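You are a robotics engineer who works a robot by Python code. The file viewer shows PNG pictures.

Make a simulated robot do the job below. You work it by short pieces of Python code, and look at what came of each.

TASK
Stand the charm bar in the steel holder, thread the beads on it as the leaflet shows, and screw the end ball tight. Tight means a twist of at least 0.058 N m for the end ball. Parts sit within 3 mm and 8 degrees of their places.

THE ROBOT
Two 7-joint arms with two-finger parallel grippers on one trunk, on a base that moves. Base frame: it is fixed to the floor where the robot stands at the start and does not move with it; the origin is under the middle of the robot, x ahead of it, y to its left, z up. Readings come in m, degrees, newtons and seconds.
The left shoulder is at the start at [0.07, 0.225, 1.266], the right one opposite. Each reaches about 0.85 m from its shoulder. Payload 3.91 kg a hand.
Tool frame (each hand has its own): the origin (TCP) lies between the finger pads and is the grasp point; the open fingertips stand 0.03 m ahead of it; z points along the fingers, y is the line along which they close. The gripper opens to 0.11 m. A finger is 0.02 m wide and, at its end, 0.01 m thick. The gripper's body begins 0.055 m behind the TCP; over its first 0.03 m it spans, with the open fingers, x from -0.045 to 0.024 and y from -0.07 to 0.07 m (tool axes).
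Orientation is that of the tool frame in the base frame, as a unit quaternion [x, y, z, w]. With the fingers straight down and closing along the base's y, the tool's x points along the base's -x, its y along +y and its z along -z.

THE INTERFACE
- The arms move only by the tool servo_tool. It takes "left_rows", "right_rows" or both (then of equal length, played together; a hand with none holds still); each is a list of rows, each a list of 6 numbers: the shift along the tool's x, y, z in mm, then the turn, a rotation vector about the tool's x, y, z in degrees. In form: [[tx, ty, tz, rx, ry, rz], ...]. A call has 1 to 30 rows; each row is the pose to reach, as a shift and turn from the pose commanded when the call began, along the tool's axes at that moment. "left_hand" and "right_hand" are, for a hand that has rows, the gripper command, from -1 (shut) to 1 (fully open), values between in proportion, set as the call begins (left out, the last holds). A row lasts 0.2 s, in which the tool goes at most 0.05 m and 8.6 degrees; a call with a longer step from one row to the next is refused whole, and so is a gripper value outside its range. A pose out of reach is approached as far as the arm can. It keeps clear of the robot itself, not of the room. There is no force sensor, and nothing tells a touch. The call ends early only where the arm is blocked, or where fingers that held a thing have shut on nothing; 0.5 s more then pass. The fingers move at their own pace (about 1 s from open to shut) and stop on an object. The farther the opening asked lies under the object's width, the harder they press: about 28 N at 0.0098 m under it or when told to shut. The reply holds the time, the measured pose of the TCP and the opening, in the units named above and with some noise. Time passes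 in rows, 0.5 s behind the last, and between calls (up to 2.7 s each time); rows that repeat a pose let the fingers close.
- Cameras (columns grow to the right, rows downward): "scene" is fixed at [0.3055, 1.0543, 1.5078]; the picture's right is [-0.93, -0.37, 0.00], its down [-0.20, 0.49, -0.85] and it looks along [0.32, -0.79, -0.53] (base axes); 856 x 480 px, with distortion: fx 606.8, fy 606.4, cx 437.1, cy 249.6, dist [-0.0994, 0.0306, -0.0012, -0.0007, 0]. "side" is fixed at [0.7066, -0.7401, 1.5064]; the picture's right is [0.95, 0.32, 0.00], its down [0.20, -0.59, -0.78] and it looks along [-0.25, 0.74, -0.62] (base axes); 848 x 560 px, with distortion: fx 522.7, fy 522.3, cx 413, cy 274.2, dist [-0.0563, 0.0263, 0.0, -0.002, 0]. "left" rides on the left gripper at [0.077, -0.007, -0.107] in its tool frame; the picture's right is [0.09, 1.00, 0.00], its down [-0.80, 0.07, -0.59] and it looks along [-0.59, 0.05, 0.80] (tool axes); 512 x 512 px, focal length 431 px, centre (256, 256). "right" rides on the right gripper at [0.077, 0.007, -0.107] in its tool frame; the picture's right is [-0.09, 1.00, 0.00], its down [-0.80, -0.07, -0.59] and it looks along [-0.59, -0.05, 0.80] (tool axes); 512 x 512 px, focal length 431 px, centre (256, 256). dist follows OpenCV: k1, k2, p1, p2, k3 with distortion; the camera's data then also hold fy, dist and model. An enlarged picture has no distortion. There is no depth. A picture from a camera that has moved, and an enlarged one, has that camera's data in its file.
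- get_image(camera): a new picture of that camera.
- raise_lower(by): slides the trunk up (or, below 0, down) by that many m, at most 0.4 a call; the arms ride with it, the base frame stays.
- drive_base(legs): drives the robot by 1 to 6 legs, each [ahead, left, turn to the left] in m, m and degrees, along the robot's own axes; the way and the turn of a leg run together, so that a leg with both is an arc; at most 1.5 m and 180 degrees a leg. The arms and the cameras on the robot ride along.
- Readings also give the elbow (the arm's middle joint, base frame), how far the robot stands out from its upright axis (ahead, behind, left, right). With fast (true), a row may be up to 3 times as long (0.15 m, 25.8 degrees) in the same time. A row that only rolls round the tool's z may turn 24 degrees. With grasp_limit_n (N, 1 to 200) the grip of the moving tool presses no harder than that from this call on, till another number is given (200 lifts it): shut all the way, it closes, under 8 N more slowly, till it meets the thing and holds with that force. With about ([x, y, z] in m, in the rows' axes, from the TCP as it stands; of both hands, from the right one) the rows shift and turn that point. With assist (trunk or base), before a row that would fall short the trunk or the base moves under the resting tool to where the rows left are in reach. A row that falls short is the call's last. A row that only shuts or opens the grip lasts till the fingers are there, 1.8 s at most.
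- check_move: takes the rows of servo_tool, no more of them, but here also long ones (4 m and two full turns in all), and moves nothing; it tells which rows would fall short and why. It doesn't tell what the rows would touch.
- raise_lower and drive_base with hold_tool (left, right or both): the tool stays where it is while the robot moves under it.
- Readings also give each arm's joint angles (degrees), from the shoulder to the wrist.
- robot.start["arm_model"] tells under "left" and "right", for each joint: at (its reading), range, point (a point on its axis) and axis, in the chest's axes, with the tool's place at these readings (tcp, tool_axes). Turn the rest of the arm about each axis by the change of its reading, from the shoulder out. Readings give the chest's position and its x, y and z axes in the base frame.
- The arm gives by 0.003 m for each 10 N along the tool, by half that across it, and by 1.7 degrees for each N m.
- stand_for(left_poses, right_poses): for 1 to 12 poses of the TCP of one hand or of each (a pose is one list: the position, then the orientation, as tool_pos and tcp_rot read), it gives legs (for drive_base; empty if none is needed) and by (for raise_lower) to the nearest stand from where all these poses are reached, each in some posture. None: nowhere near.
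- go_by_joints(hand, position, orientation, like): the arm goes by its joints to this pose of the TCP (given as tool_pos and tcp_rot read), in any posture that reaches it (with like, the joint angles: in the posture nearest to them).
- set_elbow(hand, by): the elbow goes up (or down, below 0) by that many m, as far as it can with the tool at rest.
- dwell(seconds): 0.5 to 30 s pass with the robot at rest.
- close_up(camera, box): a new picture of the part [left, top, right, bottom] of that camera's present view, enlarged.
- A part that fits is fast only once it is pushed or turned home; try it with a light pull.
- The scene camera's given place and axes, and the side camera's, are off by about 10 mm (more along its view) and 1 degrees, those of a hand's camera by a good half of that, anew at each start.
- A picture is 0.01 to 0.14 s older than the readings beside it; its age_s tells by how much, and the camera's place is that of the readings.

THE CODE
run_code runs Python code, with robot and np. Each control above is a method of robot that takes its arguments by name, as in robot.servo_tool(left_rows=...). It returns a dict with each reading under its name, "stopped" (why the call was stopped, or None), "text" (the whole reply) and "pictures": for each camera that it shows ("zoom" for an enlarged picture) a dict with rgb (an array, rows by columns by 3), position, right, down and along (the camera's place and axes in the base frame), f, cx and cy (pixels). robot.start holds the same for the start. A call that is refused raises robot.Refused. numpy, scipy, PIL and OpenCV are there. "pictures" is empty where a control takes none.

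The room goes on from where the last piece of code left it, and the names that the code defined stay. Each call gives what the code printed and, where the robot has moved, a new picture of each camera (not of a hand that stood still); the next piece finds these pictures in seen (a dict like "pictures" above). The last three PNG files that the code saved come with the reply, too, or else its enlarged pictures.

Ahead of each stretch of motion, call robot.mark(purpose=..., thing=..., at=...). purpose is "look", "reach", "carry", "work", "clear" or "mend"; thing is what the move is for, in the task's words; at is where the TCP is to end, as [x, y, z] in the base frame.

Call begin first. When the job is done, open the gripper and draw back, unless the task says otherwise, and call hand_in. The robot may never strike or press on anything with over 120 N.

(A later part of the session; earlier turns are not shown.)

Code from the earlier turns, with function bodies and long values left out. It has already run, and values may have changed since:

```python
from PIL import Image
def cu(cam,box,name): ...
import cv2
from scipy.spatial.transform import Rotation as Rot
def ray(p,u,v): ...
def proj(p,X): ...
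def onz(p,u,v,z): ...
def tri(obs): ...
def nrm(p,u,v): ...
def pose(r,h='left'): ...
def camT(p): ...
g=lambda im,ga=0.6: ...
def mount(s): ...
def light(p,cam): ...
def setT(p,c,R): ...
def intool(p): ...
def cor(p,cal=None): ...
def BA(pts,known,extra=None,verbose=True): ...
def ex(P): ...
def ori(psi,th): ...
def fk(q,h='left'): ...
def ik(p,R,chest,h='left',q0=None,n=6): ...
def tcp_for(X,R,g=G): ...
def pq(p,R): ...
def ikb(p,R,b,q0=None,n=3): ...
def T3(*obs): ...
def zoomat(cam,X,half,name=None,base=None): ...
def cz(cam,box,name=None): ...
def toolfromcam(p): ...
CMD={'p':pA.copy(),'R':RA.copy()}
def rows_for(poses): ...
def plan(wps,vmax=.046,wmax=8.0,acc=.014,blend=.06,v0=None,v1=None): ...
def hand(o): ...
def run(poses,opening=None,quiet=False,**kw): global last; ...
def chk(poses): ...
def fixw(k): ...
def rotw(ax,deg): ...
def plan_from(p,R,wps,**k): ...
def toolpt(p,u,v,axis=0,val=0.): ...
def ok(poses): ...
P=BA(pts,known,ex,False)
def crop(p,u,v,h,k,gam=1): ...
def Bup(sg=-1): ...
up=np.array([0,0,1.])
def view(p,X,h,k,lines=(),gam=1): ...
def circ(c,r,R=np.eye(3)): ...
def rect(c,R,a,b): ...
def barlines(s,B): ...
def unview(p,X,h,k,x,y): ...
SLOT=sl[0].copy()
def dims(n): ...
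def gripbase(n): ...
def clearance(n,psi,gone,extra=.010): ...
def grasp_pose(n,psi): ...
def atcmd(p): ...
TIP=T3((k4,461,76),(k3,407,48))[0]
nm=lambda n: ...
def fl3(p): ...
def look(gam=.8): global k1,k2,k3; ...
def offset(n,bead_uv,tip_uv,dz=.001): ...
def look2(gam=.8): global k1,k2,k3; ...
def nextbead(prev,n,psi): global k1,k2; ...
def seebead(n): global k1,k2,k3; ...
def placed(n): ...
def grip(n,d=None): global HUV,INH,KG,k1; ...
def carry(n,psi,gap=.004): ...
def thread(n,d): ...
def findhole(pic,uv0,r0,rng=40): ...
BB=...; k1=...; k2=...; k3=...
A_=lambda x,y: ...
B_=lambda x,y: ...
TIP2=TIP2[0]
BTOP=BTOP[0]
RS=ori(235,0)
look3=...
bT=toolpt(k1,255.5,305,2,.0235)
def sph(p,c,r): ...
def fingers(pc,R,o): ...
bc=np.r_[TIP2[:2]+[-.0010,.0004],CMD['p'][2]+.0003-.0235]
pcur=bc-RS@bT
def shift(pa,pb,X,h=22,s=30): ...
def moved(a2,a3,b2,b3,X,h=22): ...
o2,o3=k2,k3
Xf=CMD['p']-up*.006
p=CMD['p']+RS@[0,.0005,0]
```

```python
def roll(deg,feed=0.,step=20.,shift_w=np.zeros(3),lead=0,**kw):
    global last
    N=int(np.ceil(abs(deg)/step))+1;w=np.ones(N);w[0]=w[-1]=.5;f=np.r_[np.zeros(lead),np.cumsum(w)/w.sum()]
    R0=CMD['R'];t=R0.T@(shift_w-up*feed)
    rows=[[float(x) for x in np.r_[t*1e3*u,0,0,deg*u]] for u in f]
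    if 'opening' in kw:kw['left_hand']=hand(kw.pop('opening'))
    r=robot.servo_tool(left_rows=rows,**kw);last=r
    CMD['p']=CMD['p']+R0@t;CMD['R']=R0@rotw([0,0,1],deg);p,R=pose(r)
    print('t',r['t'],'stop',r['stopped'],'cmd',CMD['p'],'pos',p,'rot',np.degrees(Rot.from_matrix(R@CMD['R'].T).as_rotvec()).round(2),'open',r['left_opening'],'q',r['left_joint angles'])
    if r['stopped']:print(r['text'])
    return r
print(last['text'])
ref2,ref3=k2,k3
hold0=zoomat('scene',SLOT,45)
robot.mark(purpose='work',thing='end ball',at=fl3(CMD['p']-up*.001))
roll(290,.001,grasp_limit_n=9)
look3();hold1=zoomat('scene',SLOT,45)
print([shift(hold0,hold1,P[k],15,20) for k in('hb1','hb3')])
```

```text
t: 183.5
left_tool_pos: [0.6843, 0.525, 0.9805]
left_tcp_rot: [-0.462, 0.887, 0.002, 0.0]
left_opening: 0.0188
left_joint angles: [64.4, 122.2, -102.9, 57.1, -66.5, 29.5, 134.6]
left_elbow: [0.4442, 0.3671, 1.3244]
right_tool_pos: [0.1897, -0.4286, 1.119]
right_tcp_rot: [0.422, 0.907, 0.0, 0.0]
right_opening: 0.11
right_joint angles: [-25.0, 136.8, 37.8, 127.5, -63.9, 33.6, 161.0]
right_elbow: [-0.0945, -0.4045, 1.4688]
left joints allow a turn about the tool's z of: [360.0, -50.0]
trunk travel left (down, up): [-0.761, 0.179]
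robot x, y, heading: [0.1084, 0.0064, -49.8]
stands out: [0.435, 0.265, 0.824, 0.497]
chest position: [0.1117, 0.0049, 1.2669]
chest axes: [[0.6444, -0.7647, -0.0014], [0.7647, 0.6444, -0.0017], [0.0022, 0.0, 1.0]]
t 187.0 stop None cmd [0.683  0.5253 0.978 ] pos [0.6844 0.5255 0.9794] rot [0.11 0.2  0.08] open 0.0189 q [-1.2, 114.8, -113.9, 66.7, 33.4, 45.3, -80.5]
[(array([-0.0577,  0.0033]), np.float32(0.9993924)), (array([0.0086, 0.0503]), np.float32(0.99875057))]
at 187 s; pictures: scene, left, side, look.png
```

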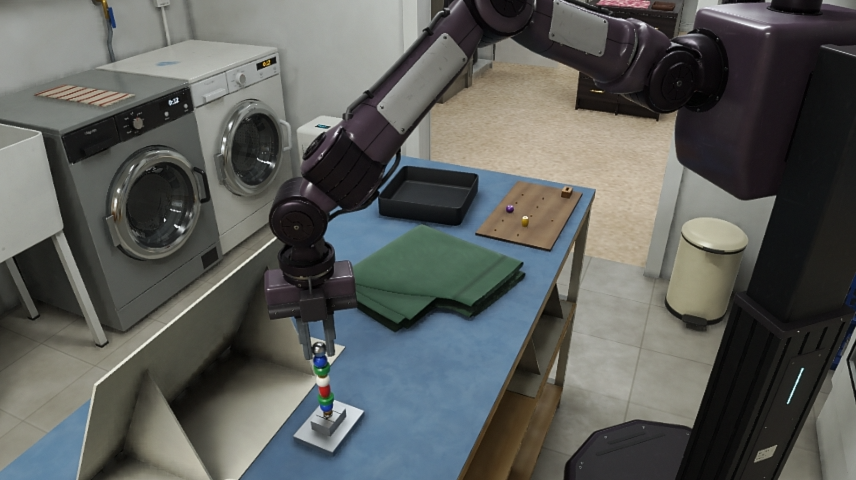

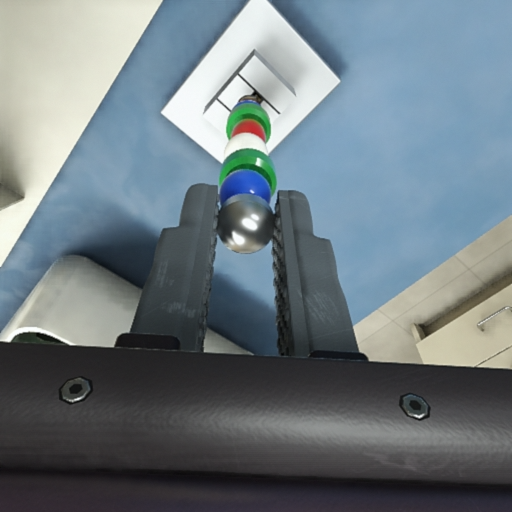

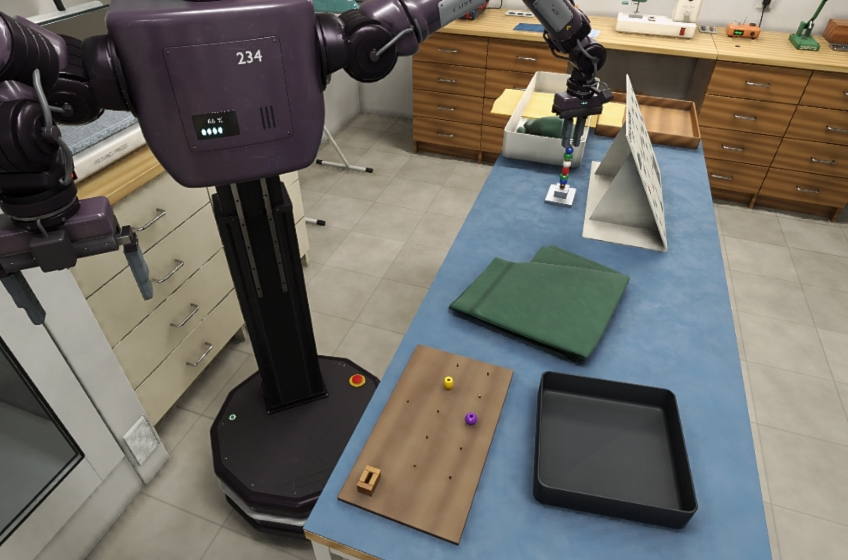

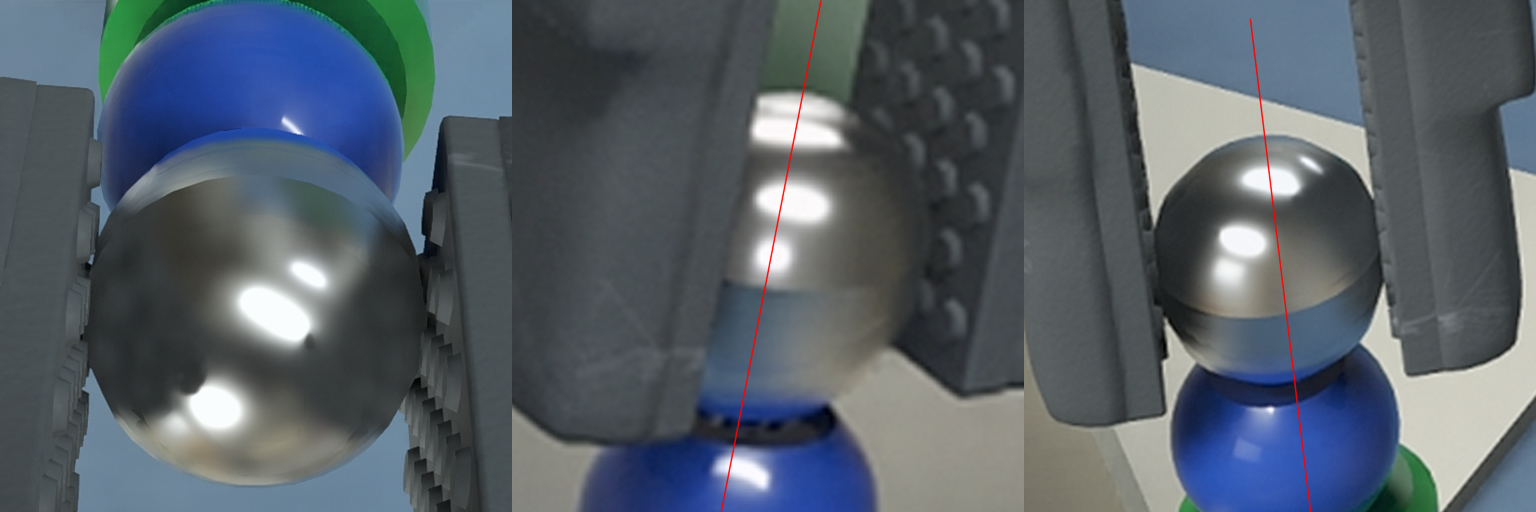

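```python
allow=lambda:[v for k,v in last.items() if 'allow' in k]
print(allow())
HIST=[(k1,k2,k3)]
roll(95,.0004)
look3();HIST.append((k1,k2,k3));hold1=zoomat('scene',SLOT,45)
print(allow(),[shift(hold0,hold1,P[k],15,20) for k in('hb1','hb3')])
```

```text
[[120.0, -340.0]]
t 188.5 stop None cmd [0.683  0.5253 0.9776] pos [0.6854 0.5244 0.9779] rot [ 0.19  0.17 -0.2 ] open 0.0189 q [-26.0, 107.4, -112.0, 58.6, 61.1, 34.0, -154.2]
[[30.0, -360.0]] [(array([-0.1338, -0.0233]), np.float32(0.9985753)), (array([-0.0365,  0.0781]), np.float32(0.99710685))]
at 189 s; pictures: scene, left, side, look.png
```

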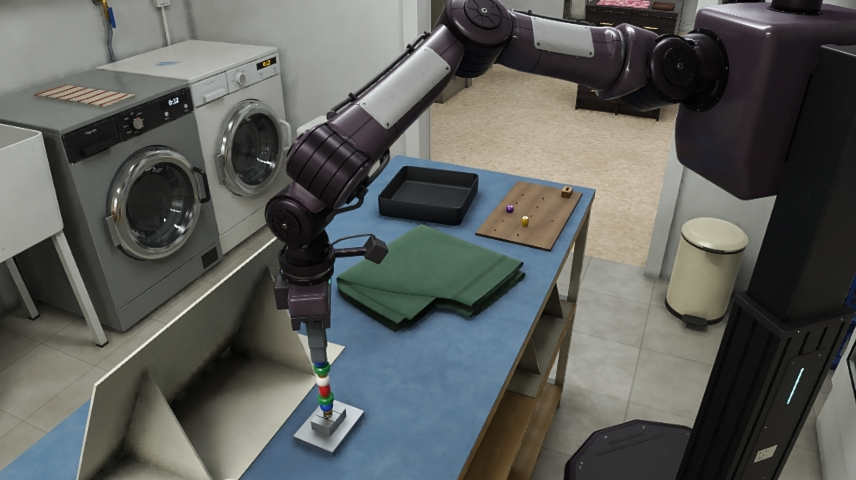

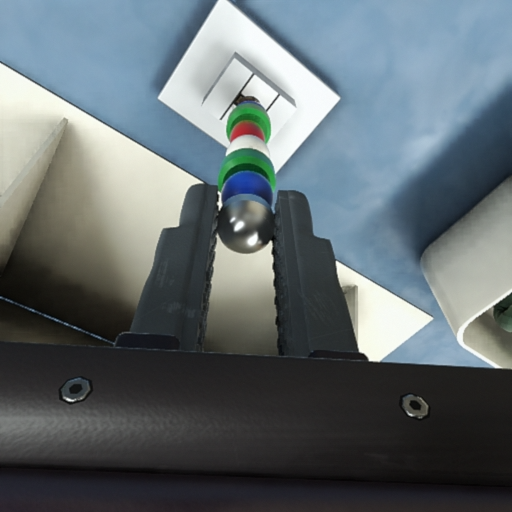

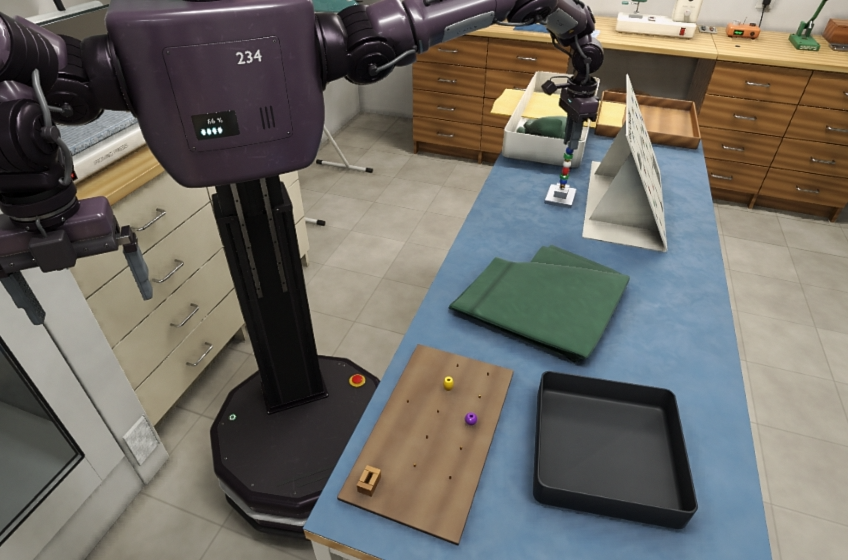

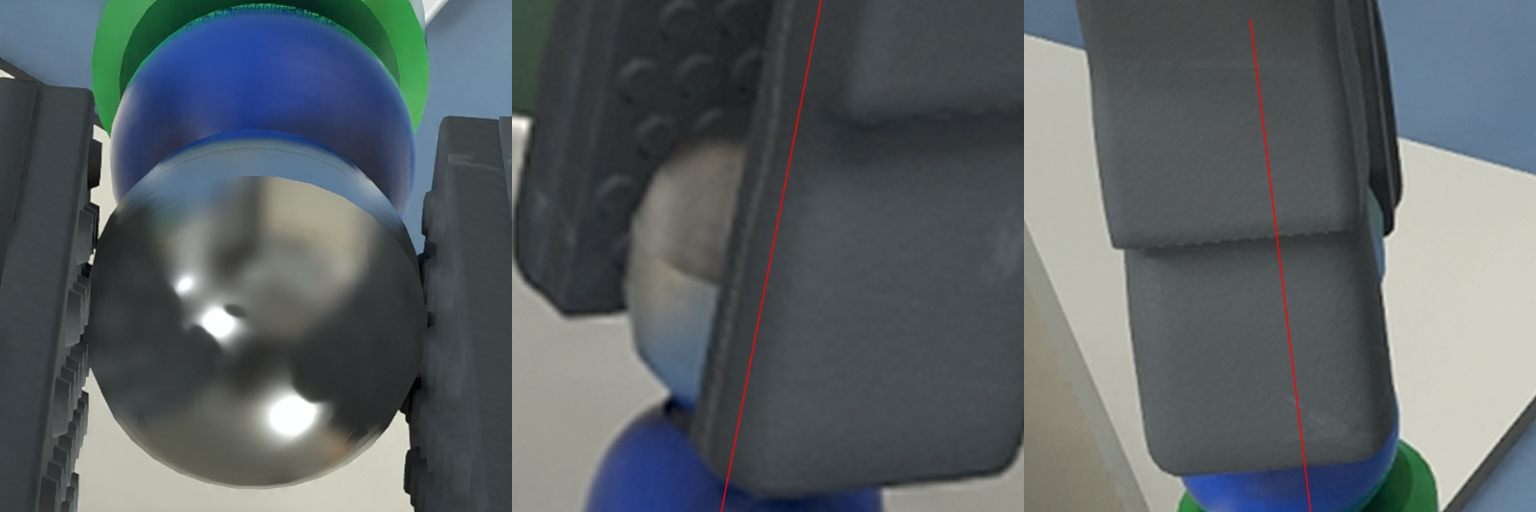

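```python
t=robot.check_move(left_rows=[[0,0,0,0,0,-a_] for a_ in(100,200,300,415)])['text'];print(t)
assert 'every row' in t
run([(CMD['p'],CMD['R'])],opening=.03)
roll(-415,0.,step=23,shift_w=np.array([-.0007,0,0]))
look3();HIST.append((k1,k2,k3));print(allow())
```

```text
Traceback (most recent call last):
  File "code70", line 2, in <module>
    t=robot.check_move(left_rows=[[0,0,0,0,0,-a_] for a_ in(100,200,300,415)])['text'];print(t)
      ~~~~~~~~~~~~~~~~^^^^^^^^^^^^^^^^^^^^^^^^^^^^^^^^^^^^^^^^^^^^^^^^^^^^^^^^
Refused: -415 is not a number from -400 to 400
at 189 s; pictures: none, as the robot has not moved
```

```python
t=robot.check_move(left_rows=[[0,0,0,0,0,-a_] for a_ in(100,200,300,400)])['text'];print(t)
assert 'every row' in t
run([(CMD['p'],CMD['R'])],opening=.03)
roll(-400,0.,step=23,shift_w=np.array([-.0007,0,0]))
look3();HIST.append((k1,k2,k3));print(allow())
```

```text
every row is in reach
t 189.3 n 1 stop None cmd [0.683  0.5253 0.9776] err [ 2.2 -1.4  0. ] camerr [ 0.5 -0.1  0.2] rot [ 0.15  0.31 -0.05] open 0.03 q [-26.2, 107.6, -111.7, 59.0, 60.9, 34.0, -154.4] chest z 1.2664
t 193.5 stop None cmd [0.6823 0.5253 0.9776] pos [0.6833 0.525  0.9785] rot [0.15 0.38 0.21] open 0.03 q [68.0, 121.6, -102.6, 54.8, -70.1, 27.1, 146.9]
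[[360.0, -30.0]]
at 193 s; pictures: scene, left, side, look.png
```

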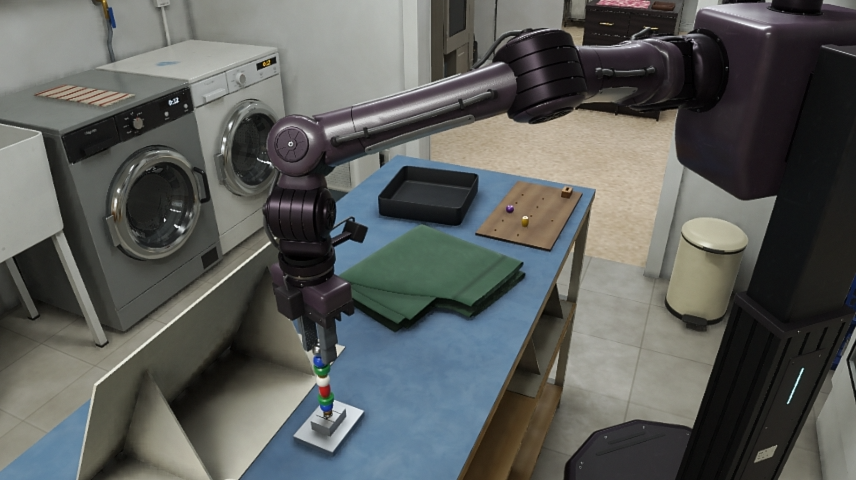

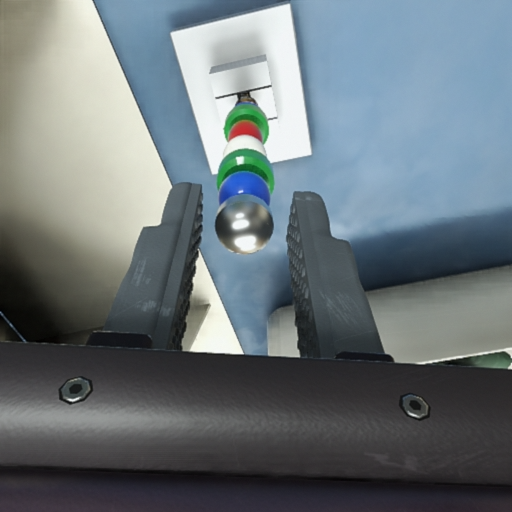

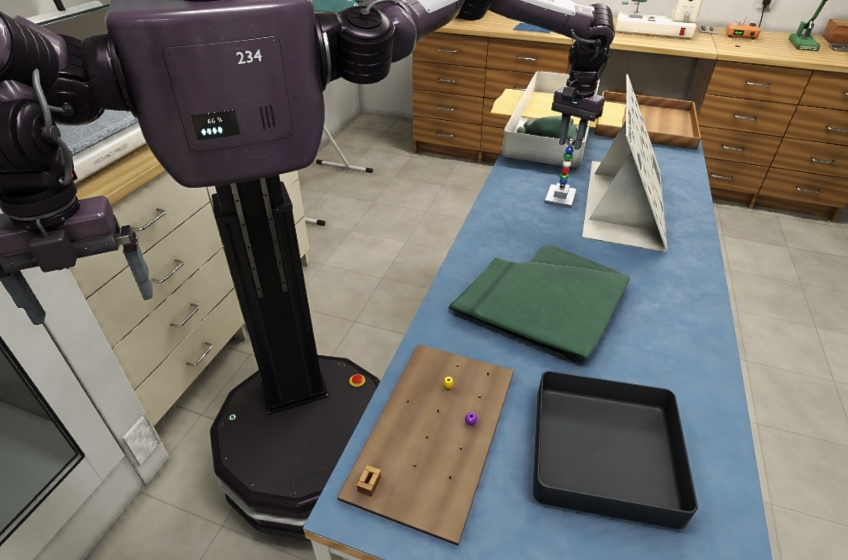

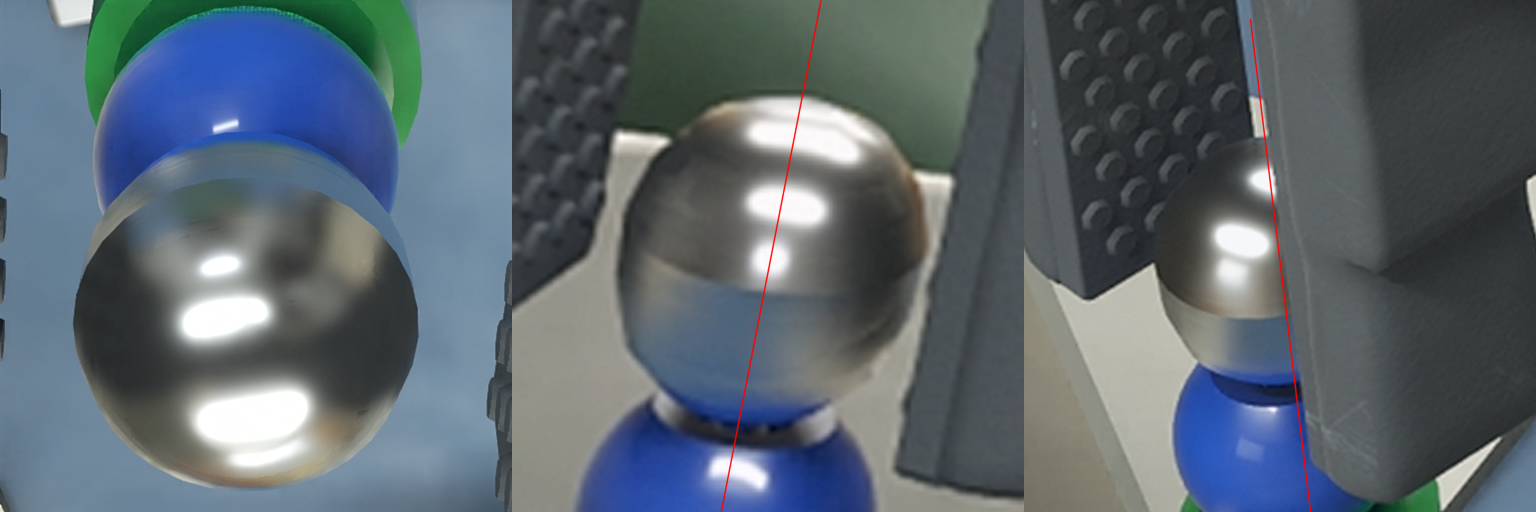

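```python
REF=HIST[-1]
def pixshift(pa,pb,u,v,hu,hv,s=10):
    A=pa['rgb'].astype(np.float32).mean(2);B=pb['rgb'].astype(np.float32).mean(2);u=int(round(u));v=int(round(v))
    m=cv2.matchTemplate(B[v-hv-s:v+hv+s,u-hu-s:u+hu+s],A[v-hv:v+hv,u-hu:u+hu],cv2.TM_CCOEFF_NORMED);j,i=np.unravel_index(m.argmax(),m.shape)
    sub=lambda a,b,c:.5*(a-c)/(a-2*b+c)
    return np.array([i-s+sub(*m[j,i-1:i+2]),j-s+sub(*m[j-1:j+2,i])]),round(float(m.max()),3)
def ballh(k2):
    _,u,v=unview(REF[1],TIP+up*.004,64,4,778-512,240);a,ca=pixshift(REF[1],k2,u,v,7,17)
    _,u,v=unview(REF[1],TIP+up*.004,64,4,738-512,480);b,cb=pixshift(REF[1],k2,u,v,10,7)
    sc=(proj(cor(k2),TIP-up*.001)-proj(cor(k2),TIP))[1]
    return round(float(-(a-b)[1]/sc),3),a.round(2),b.round(2),ca,cb
print(ballh(ref2),ballh(HIST[0][1]))
r=run([(CMD['p'],CMD['R'])],opening=0,grasp_limit_n=9);assert .017<r['left_opening']<.0205
roll(322,.0011)
look3();HIST.append((k1,k2,k3));hold1=zoomat('scene',SLOT,45)
print(ballh(k2),allow(),[shift(hold0,hold1,P[k],15,20) for k in('hb1','hb3')])
```

```text
(1.124, array([-0.74, -3.31]), array([-2.66,  0.57]), 0.978, 0.879) (0.219, array([ 1.43, -0.74]), array([1.44, 0.01]), 0.975, 0.949)
t 195.0 n 1 stop None cmd [0.6823 0.5253 0.9776] err [ 0.5 -0.4  1. ] camerr [ 0.3 -0.9  1.1] rot [ 0.24  0.2  -0.13] open 0.0192 q [68.0, 122.0, -102.5, 55.5, -69.8, 26.7, 146.8] chest z 1.2674
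t 199.0 stop None cmd [0.6823 0.5253 0.9765] pos [0.6841 0.5266 0.9765] rot [ 0.29  0.21 -0.27] open 0.0191 q [-5.8, 113.5, -113.7, 65.8, 38.9, 43.5, -93.7]
(-0.563, array([-1.77,  2.26]), array([-0.71,  0.32]), 0.992, 0.951) [[100.0, -350.0]] [(array([-0.0438, -0.0032]), np.float32(0.9993699)), (array([-0.0017,  0.0585]), np.float32(0.9984826))]
at 199 s; pictures: scene, left, side, look.png
```

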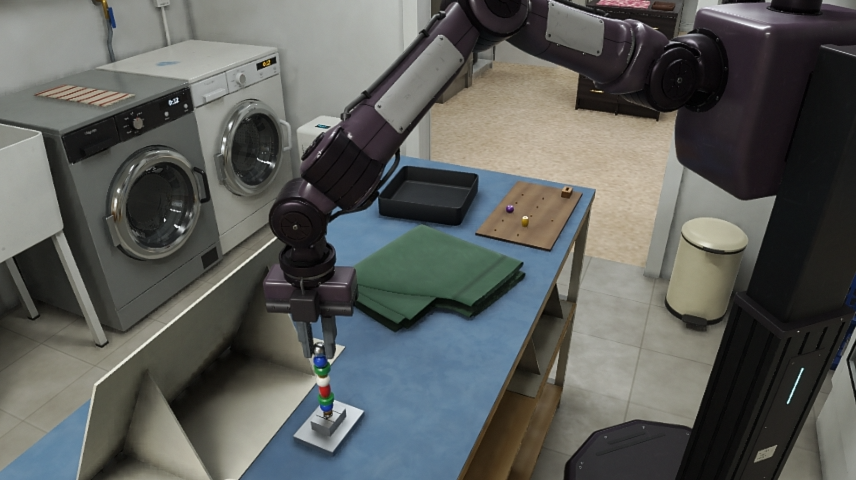

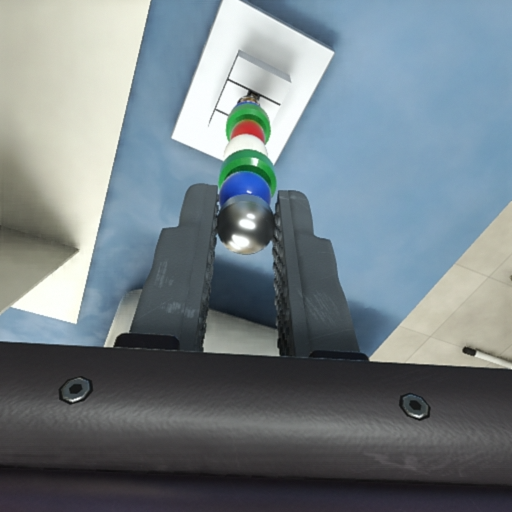

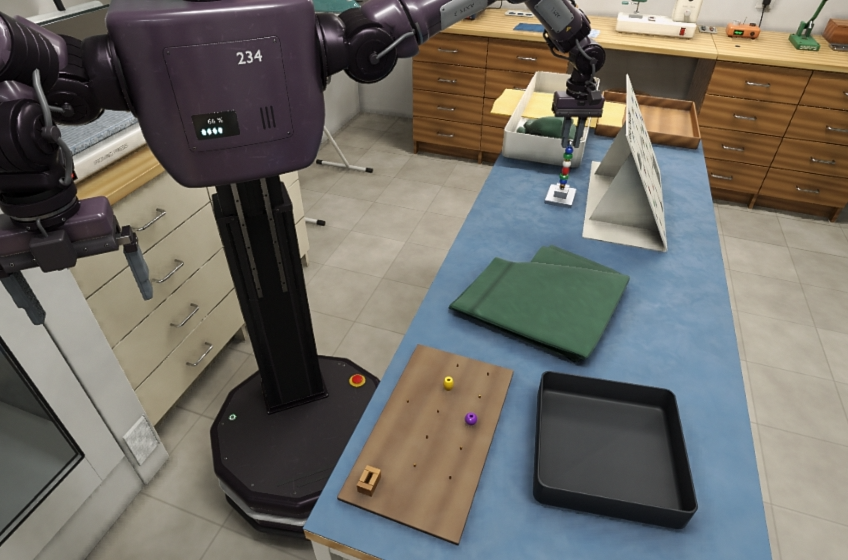

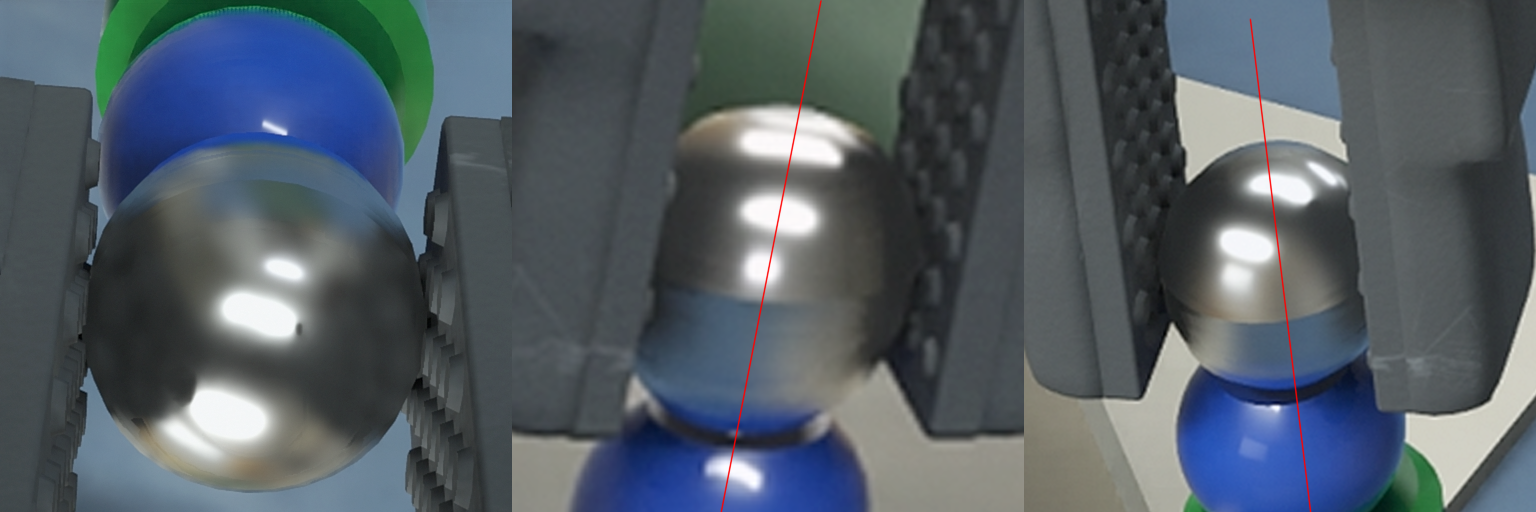

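```python
R2=HIST[-1]
def ball3d(k2,k3):
    _,u,v=unview(R2[1],TIP+up*.004,64,4,772-512,255);a,ca=pixshift(R2[1],k2,u,v,8,18)
    _,u,v=unview(R2[2],TIP+up*.004,128,2,1228-1024,285);b,cb=pixshift(R2[2],k3,u,v,22,32)
    X=np.r_[TIP2[:2],.954];Y,e=tri([(cor(k2),*(proj(cor(k2),X)+a)),(cor(k3),*(proj(cor(k3),X)+b))])
    return ((Y-X)*1e3).round(2),ca,cb
print(ball3d(*HIST[0][1:]),ball3d(*HIST[2][1:]))
roll(78,.0002)
run([(CMD['p'],CMD['R'])],opening=.03)
roll(-400,0.,step=23)
look3();HIST.append((k1,k2,k3));print(ballh(k2),ball3d(k2,k3))
```

```text
(array([0.43, 0.34, 0.67]), 0.989, 0.962) (array([0.33, 0.19, 0.61]), 0.992, 0.983)
t 200.3 stop None cmd [0.6823 0.5253 0.9763] pos [0.6842 0.5255 0.976 ] rot [-0.25  0.05 -0.2 ] open 0.0191 q [-25.6, 107.3, -112.3, 58.8, 61.2, 33.8, -154.6]
t 201.4 n 1 stop None cmd [0.6823 0.5253 0.9763] err [ 1.2 -0.5  0. ] camerr [ 2.3  0.9 -0. ] rot [-0.13  0.1  -0.02] open 0.0302 q [-25.4, 107.2, -112.3, 58.6, 61.1, 34.0, -154.4] chest z 1.2663
t 205.6 stop None cmd [0.6823 0.5253 0.9763] pos [0.6827 0.5248 0.9773] rot [0.03 0.16 0.21] open 0.0302 q [68.6, 122.0, -102.7, 55.5, -69.8, 26.4, 147.1]
(-0.728, array([-0.64,  2.71]), array([-0.31,  0.19]), 0.992, 0.989) (array([ 0.3 ,  0.19, -0.17]), 0.988, 0.983)
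at 206 s; pictures: scene, left, side, look.png
```

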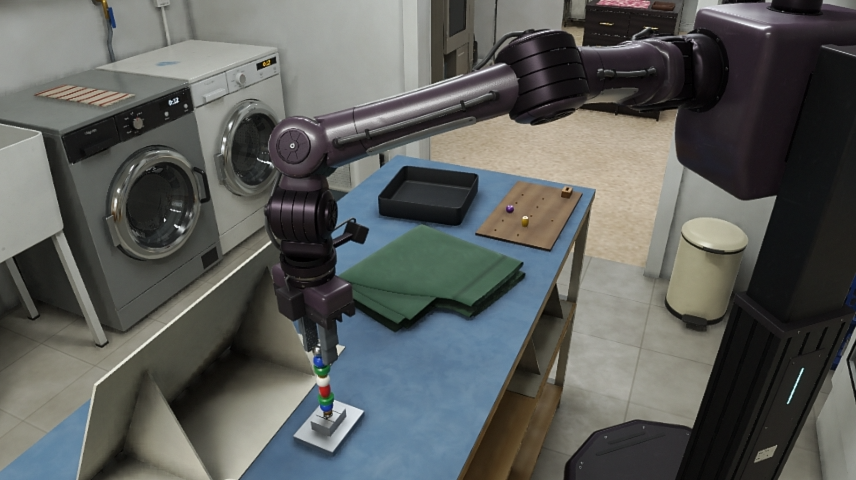

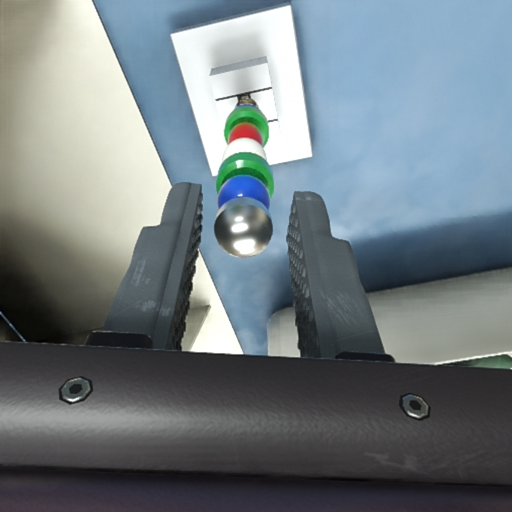

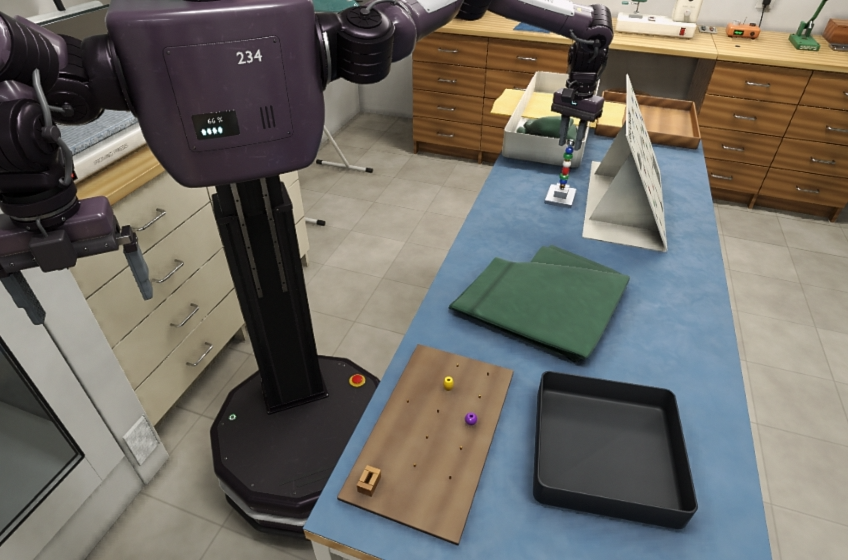

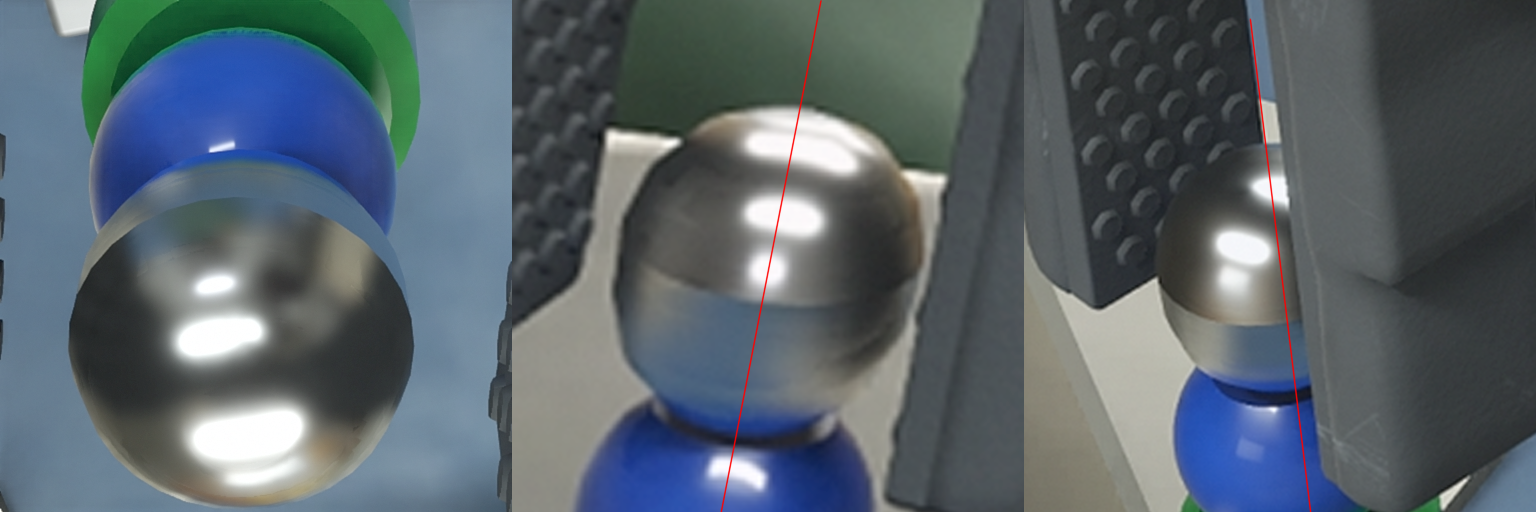

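```python
p=CMD['p']+CMD['R']@[-.0007,-.0005,0]
r=run([(p,CMD['R'])]*4,opening=0,grasp_limit_n=9)
if r['left_opening']>.0205:r=run([(p,CMD['R'])],opening=0)
assert .017<r['left_opening']<.0205
def stroke(deg,feed=0.,**kw):
    roll(deg,feed,**kw);look3();HIST.append((k1,k2,k3));hold1=zoomat('scene',SLOT,45)
    print(ballh(k2),ball3d(k2,k3),allow(),[shift(hold0,hold1,P[k],15,20)[0].round(2) for k in('hb1','hb3')])
stroke(142,.0001,step=16)
```

```text
t 207.5 n 4 stop None cmd [0.683  0.5258 0.9763] err [ 2.6  0.1 -0.4] camerr [ 1.1  0.2 -0.3] rot [0.3  0.13 0.01] open 0.0195 q [68.5, 121.6, -103.0, 54.9, -69.6, 26.7, 146.8] chest z 1.2655
t 209.9 stop None cmd [0.683  0.5258 0.9762] pos [0.685  0.5264 0.9773] rot [ 0.08  0.51 -0.27] open 0.0195 q [34.9, 121.6, -107.5, 67.1, -29.5, 46.2, 35.9]
(-0.931, array([2.23, 0.76]), array([ 2.87, -2.45]), 0.992, 0.969) (array([0.93, 0.2 , 0.47]), 0.978, 0.997) [[280.0, -170.0]] [array([0.01, 0.03]), array([0.02, 0.01])]
at 210 s; pictures: scene, left, side, look.png
```

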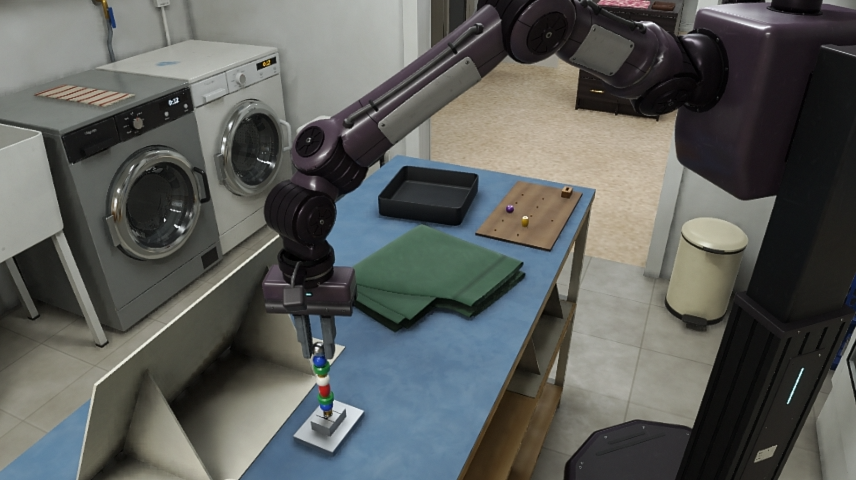

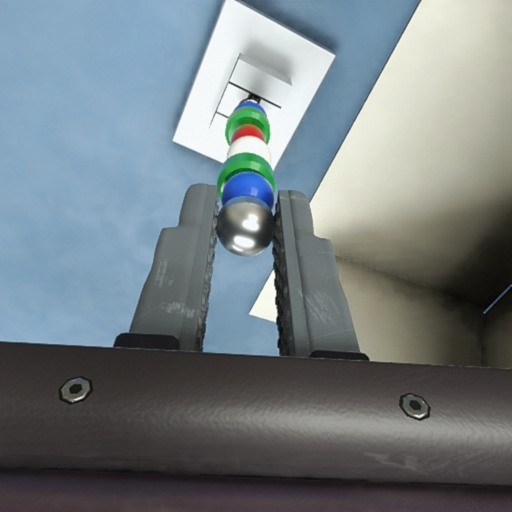

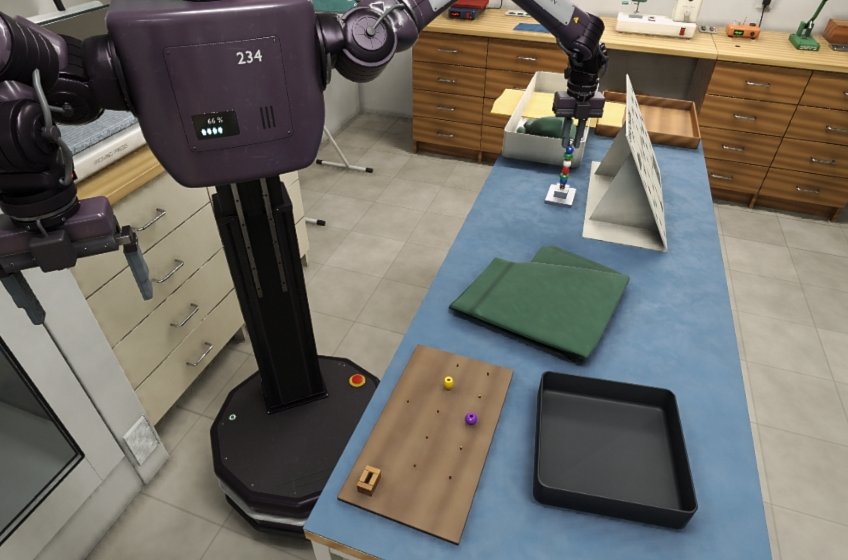

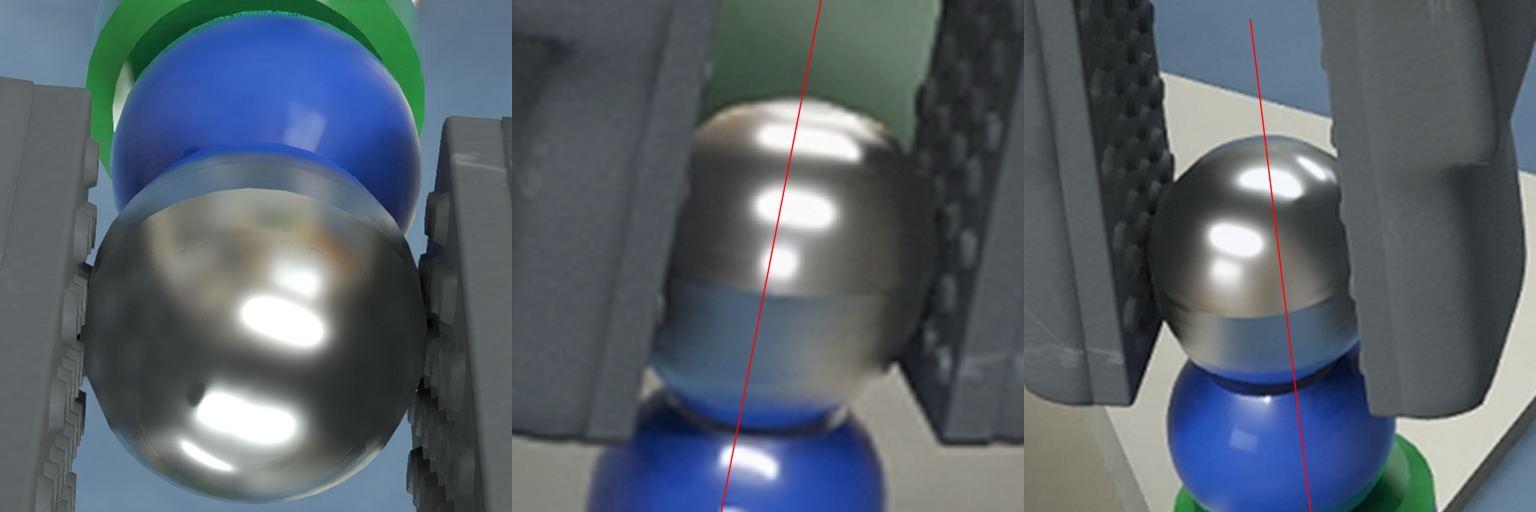

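```python
stroke(180,.0013,step=16,shift_w=np.array([-.0007,-.0002,0]))
```

```text
t 213.0 stop None cmd [0.6823 0.5256 0.9749] pos [0.6847 0.5261 0.9761] rot [ 0.07  0.09 -0.02] open 0.0195 q [-5.2, 113.2, -114.2, 65.5, 39.1, 43.4, -93.5]
(-1.139, array([-3.21,  4.05]), array([-1.41,  0.11]), 0.994, 0.945) (array([-0.27,  0.77, -0.88]), 0.991, 0.998) [[100.0, -360.0]] [array([-0.01,  0.03]), array([-0.01,  0.05])]
at 213 s; pictures: scene, left, side, look.png
```

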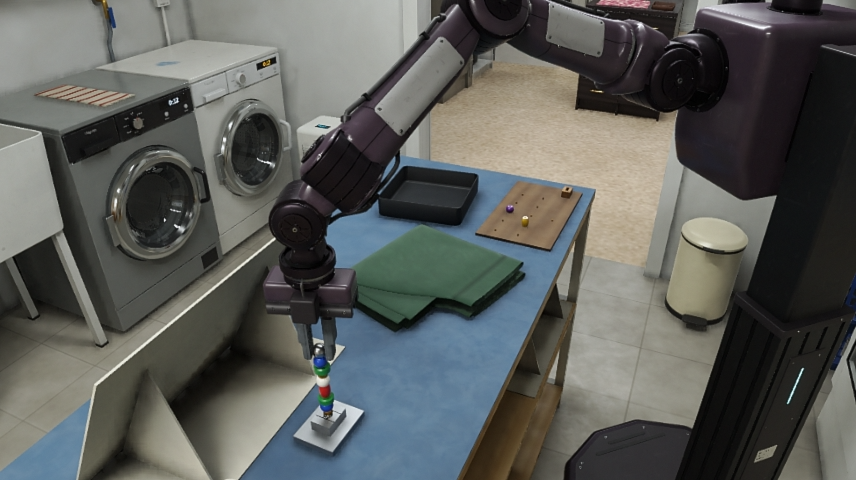

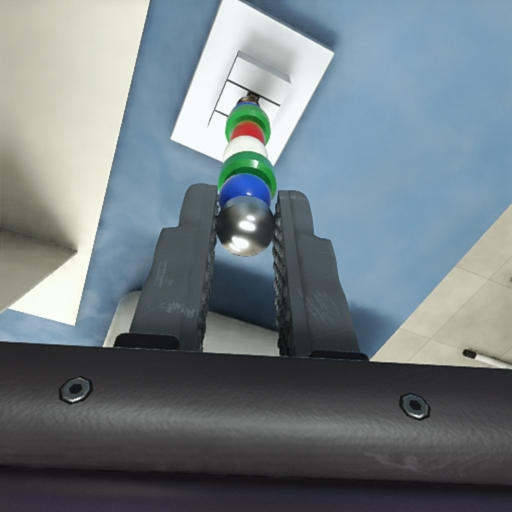

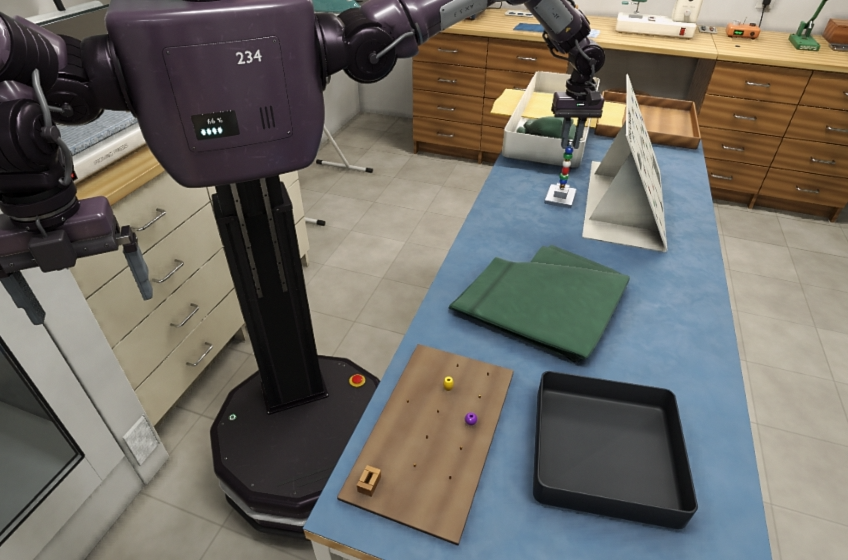

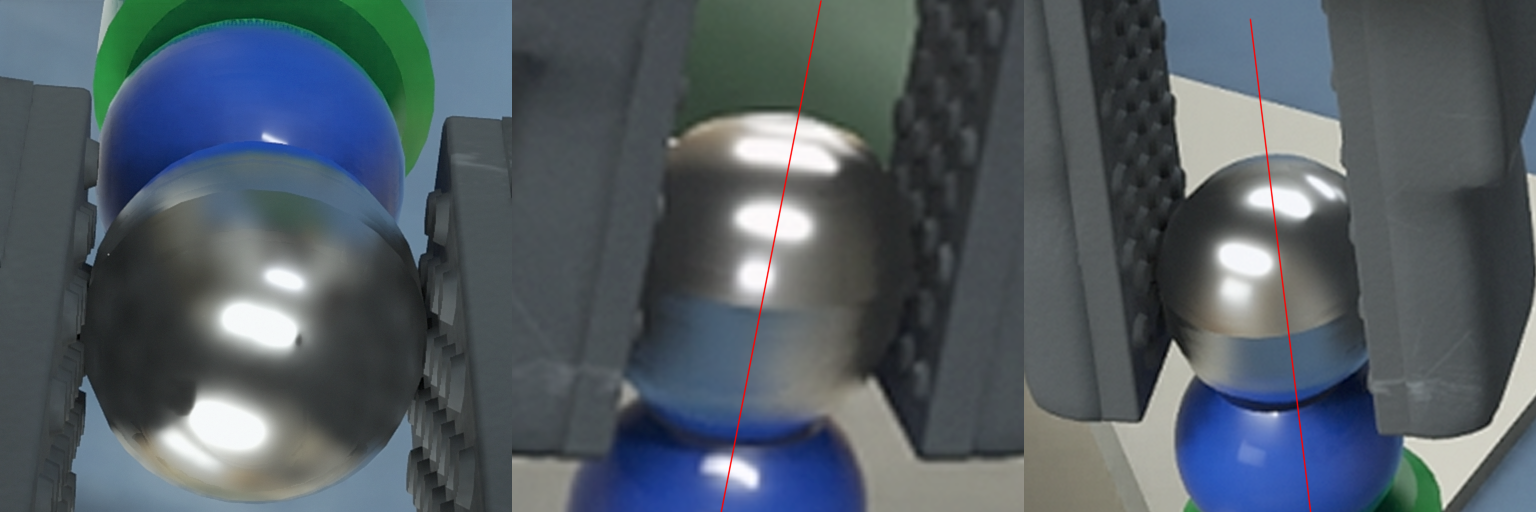

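```python
roll(78,0.,step=14);kA=cz('left',BB);hold1=zoomat('scene',SLOT,45);print([shift(hold0,hold1,P[k],15,20)[0].round(2) for k in('hb1','hb3')])
run([(CMD['p'],CMD['R'])],opening=.03)
roll(-258,-.0006,step=23)
look3();HIST.append((k1,k2,k3));print(ballh(k2),ball3d(k2,k3))
```

```text
t 214.7 stop None cmd [0.6823 0.5256 0.9749] pos [0.6844 0.5252 0.9746] rot [-0.03  0.11 -0.09] open 0.0195 q [-25.7, 107.3, -111.9, 58.9, 60.8, 34.0, -154.7]
[array([-0.09,  0.  ]), array([-0.05,  0.06])]
t 215.8 n 1 stop None cmd [0.6823 0.5256 0.9749] err [ 1.7 -0.5  0.1] camerr [ 0.7 -0.9  0.6] rot [-0.06  0.27 -0.16] open 0.0306 q [-25.5, 107.1, -112.1, 58.6, 60.9, 34.1, -154.5] chest z 1.2665
t 218.9 stop None cmd [0.6823 0.5256 0.9755] pos [0.6827 0.5258 0.9776] rot [0.07 0.09 0.14] open 0.0306 q [33.9, 121.8, -108.1, 68.0, -26.7, 46.2, 38.2]
(-1.367, array([-1.49,  5.57]), array([-0.11,  0.85]), 0.981, 0.969) (array([ 0.24, -0.  , -0.93]), 0.981, 0.985)
at 219 s; pictures: scene, left, side, look.png
```

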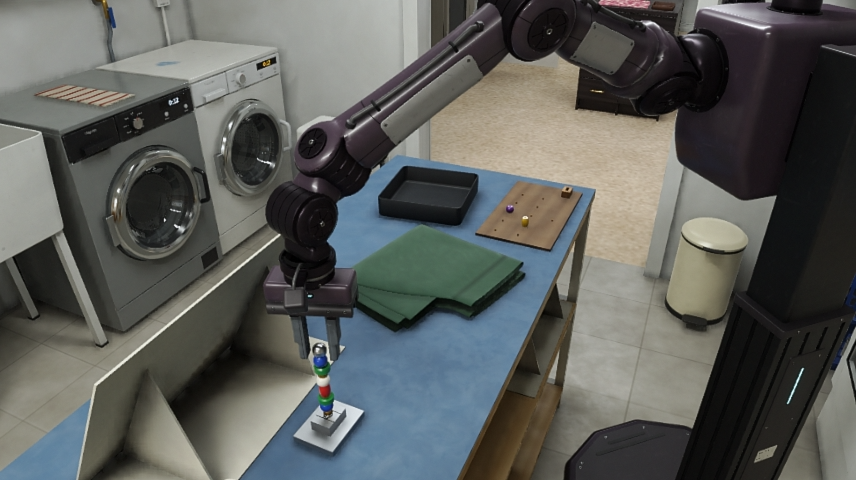

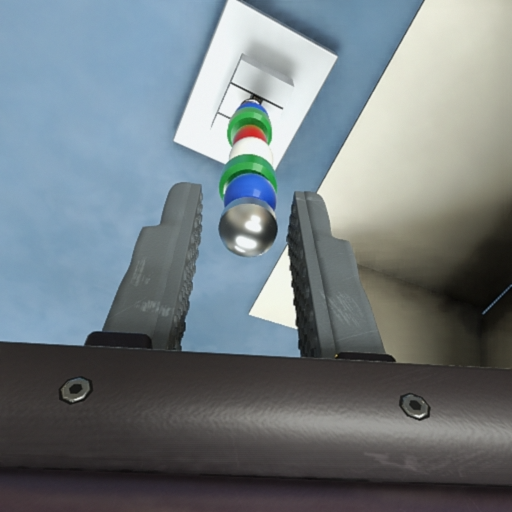

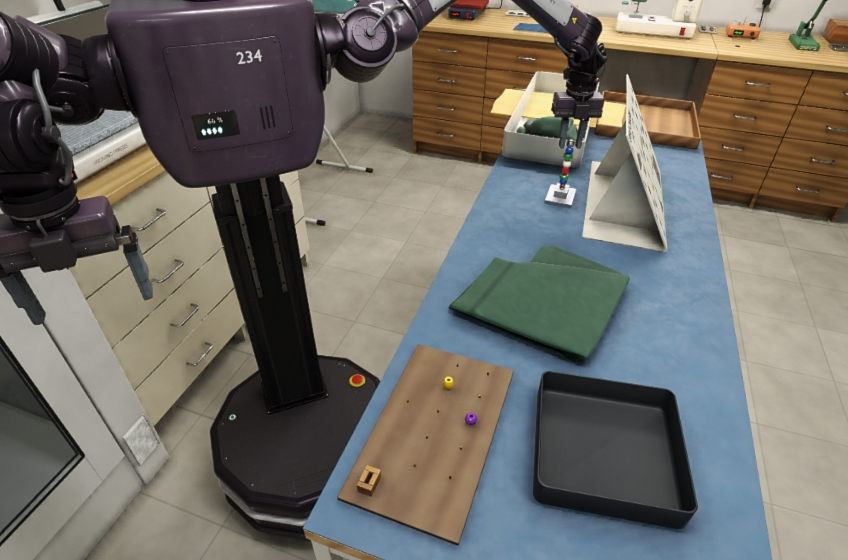

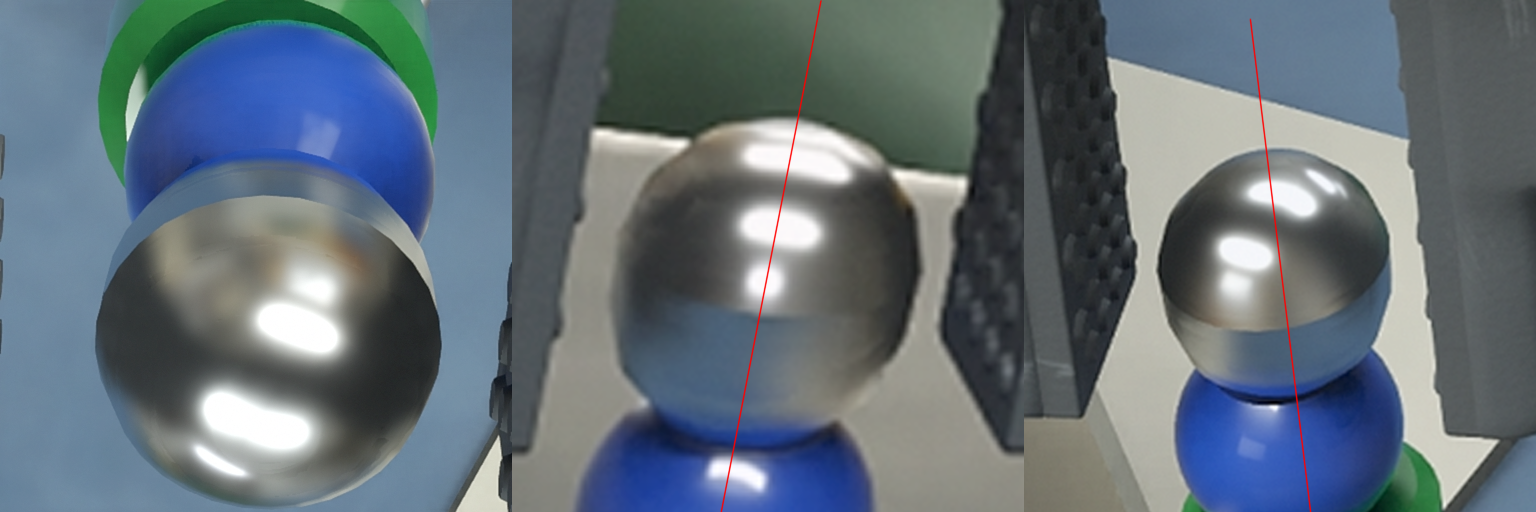

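```python
r=run([(CMD['p'],CMD['R'])],opening=0,grasp_limit_n=9);assert .017<r['left_opening']<.0205
kB=cz('left',[202,174,290,262])
stroke(180,.0009,step=14)
kC=cz('left',[202,174,290,262])
```

```text
t 220.2 n 1 stop None cmd [0.6823 0.5256 0.9755] err [0.6 0.5 2.4] camerr [-0.4  0.2  0.1] rot [0.17 0.17 0.35] open 0.0196 q [33.7, 121.8, -108.0, 68.0, -26.8, 46.1, 38.3] chest z 1.2665
t 223.4 stop None cmd [0.6823 0.5256 0.9746] pos [0.6844 0.5263 0.9754] rot [-0.03  0.16 -0.18] open 0.0195 q [-6.4, 112.4, -114.6, 64.5, 41.4, 43.0, -91.8]
(-1.569, array([-2.32,  5.87]), array([-0.28,  0.45]), 0.991, 0.921) (array([-0.03,  0.57, -1.32]), 0.986, 0.997) [[100.0, -360.0]] [array([-0.03,  0.02]), array([0.01, 0.05])]
at 223 s; pictures: scene, left, side, look.png
```

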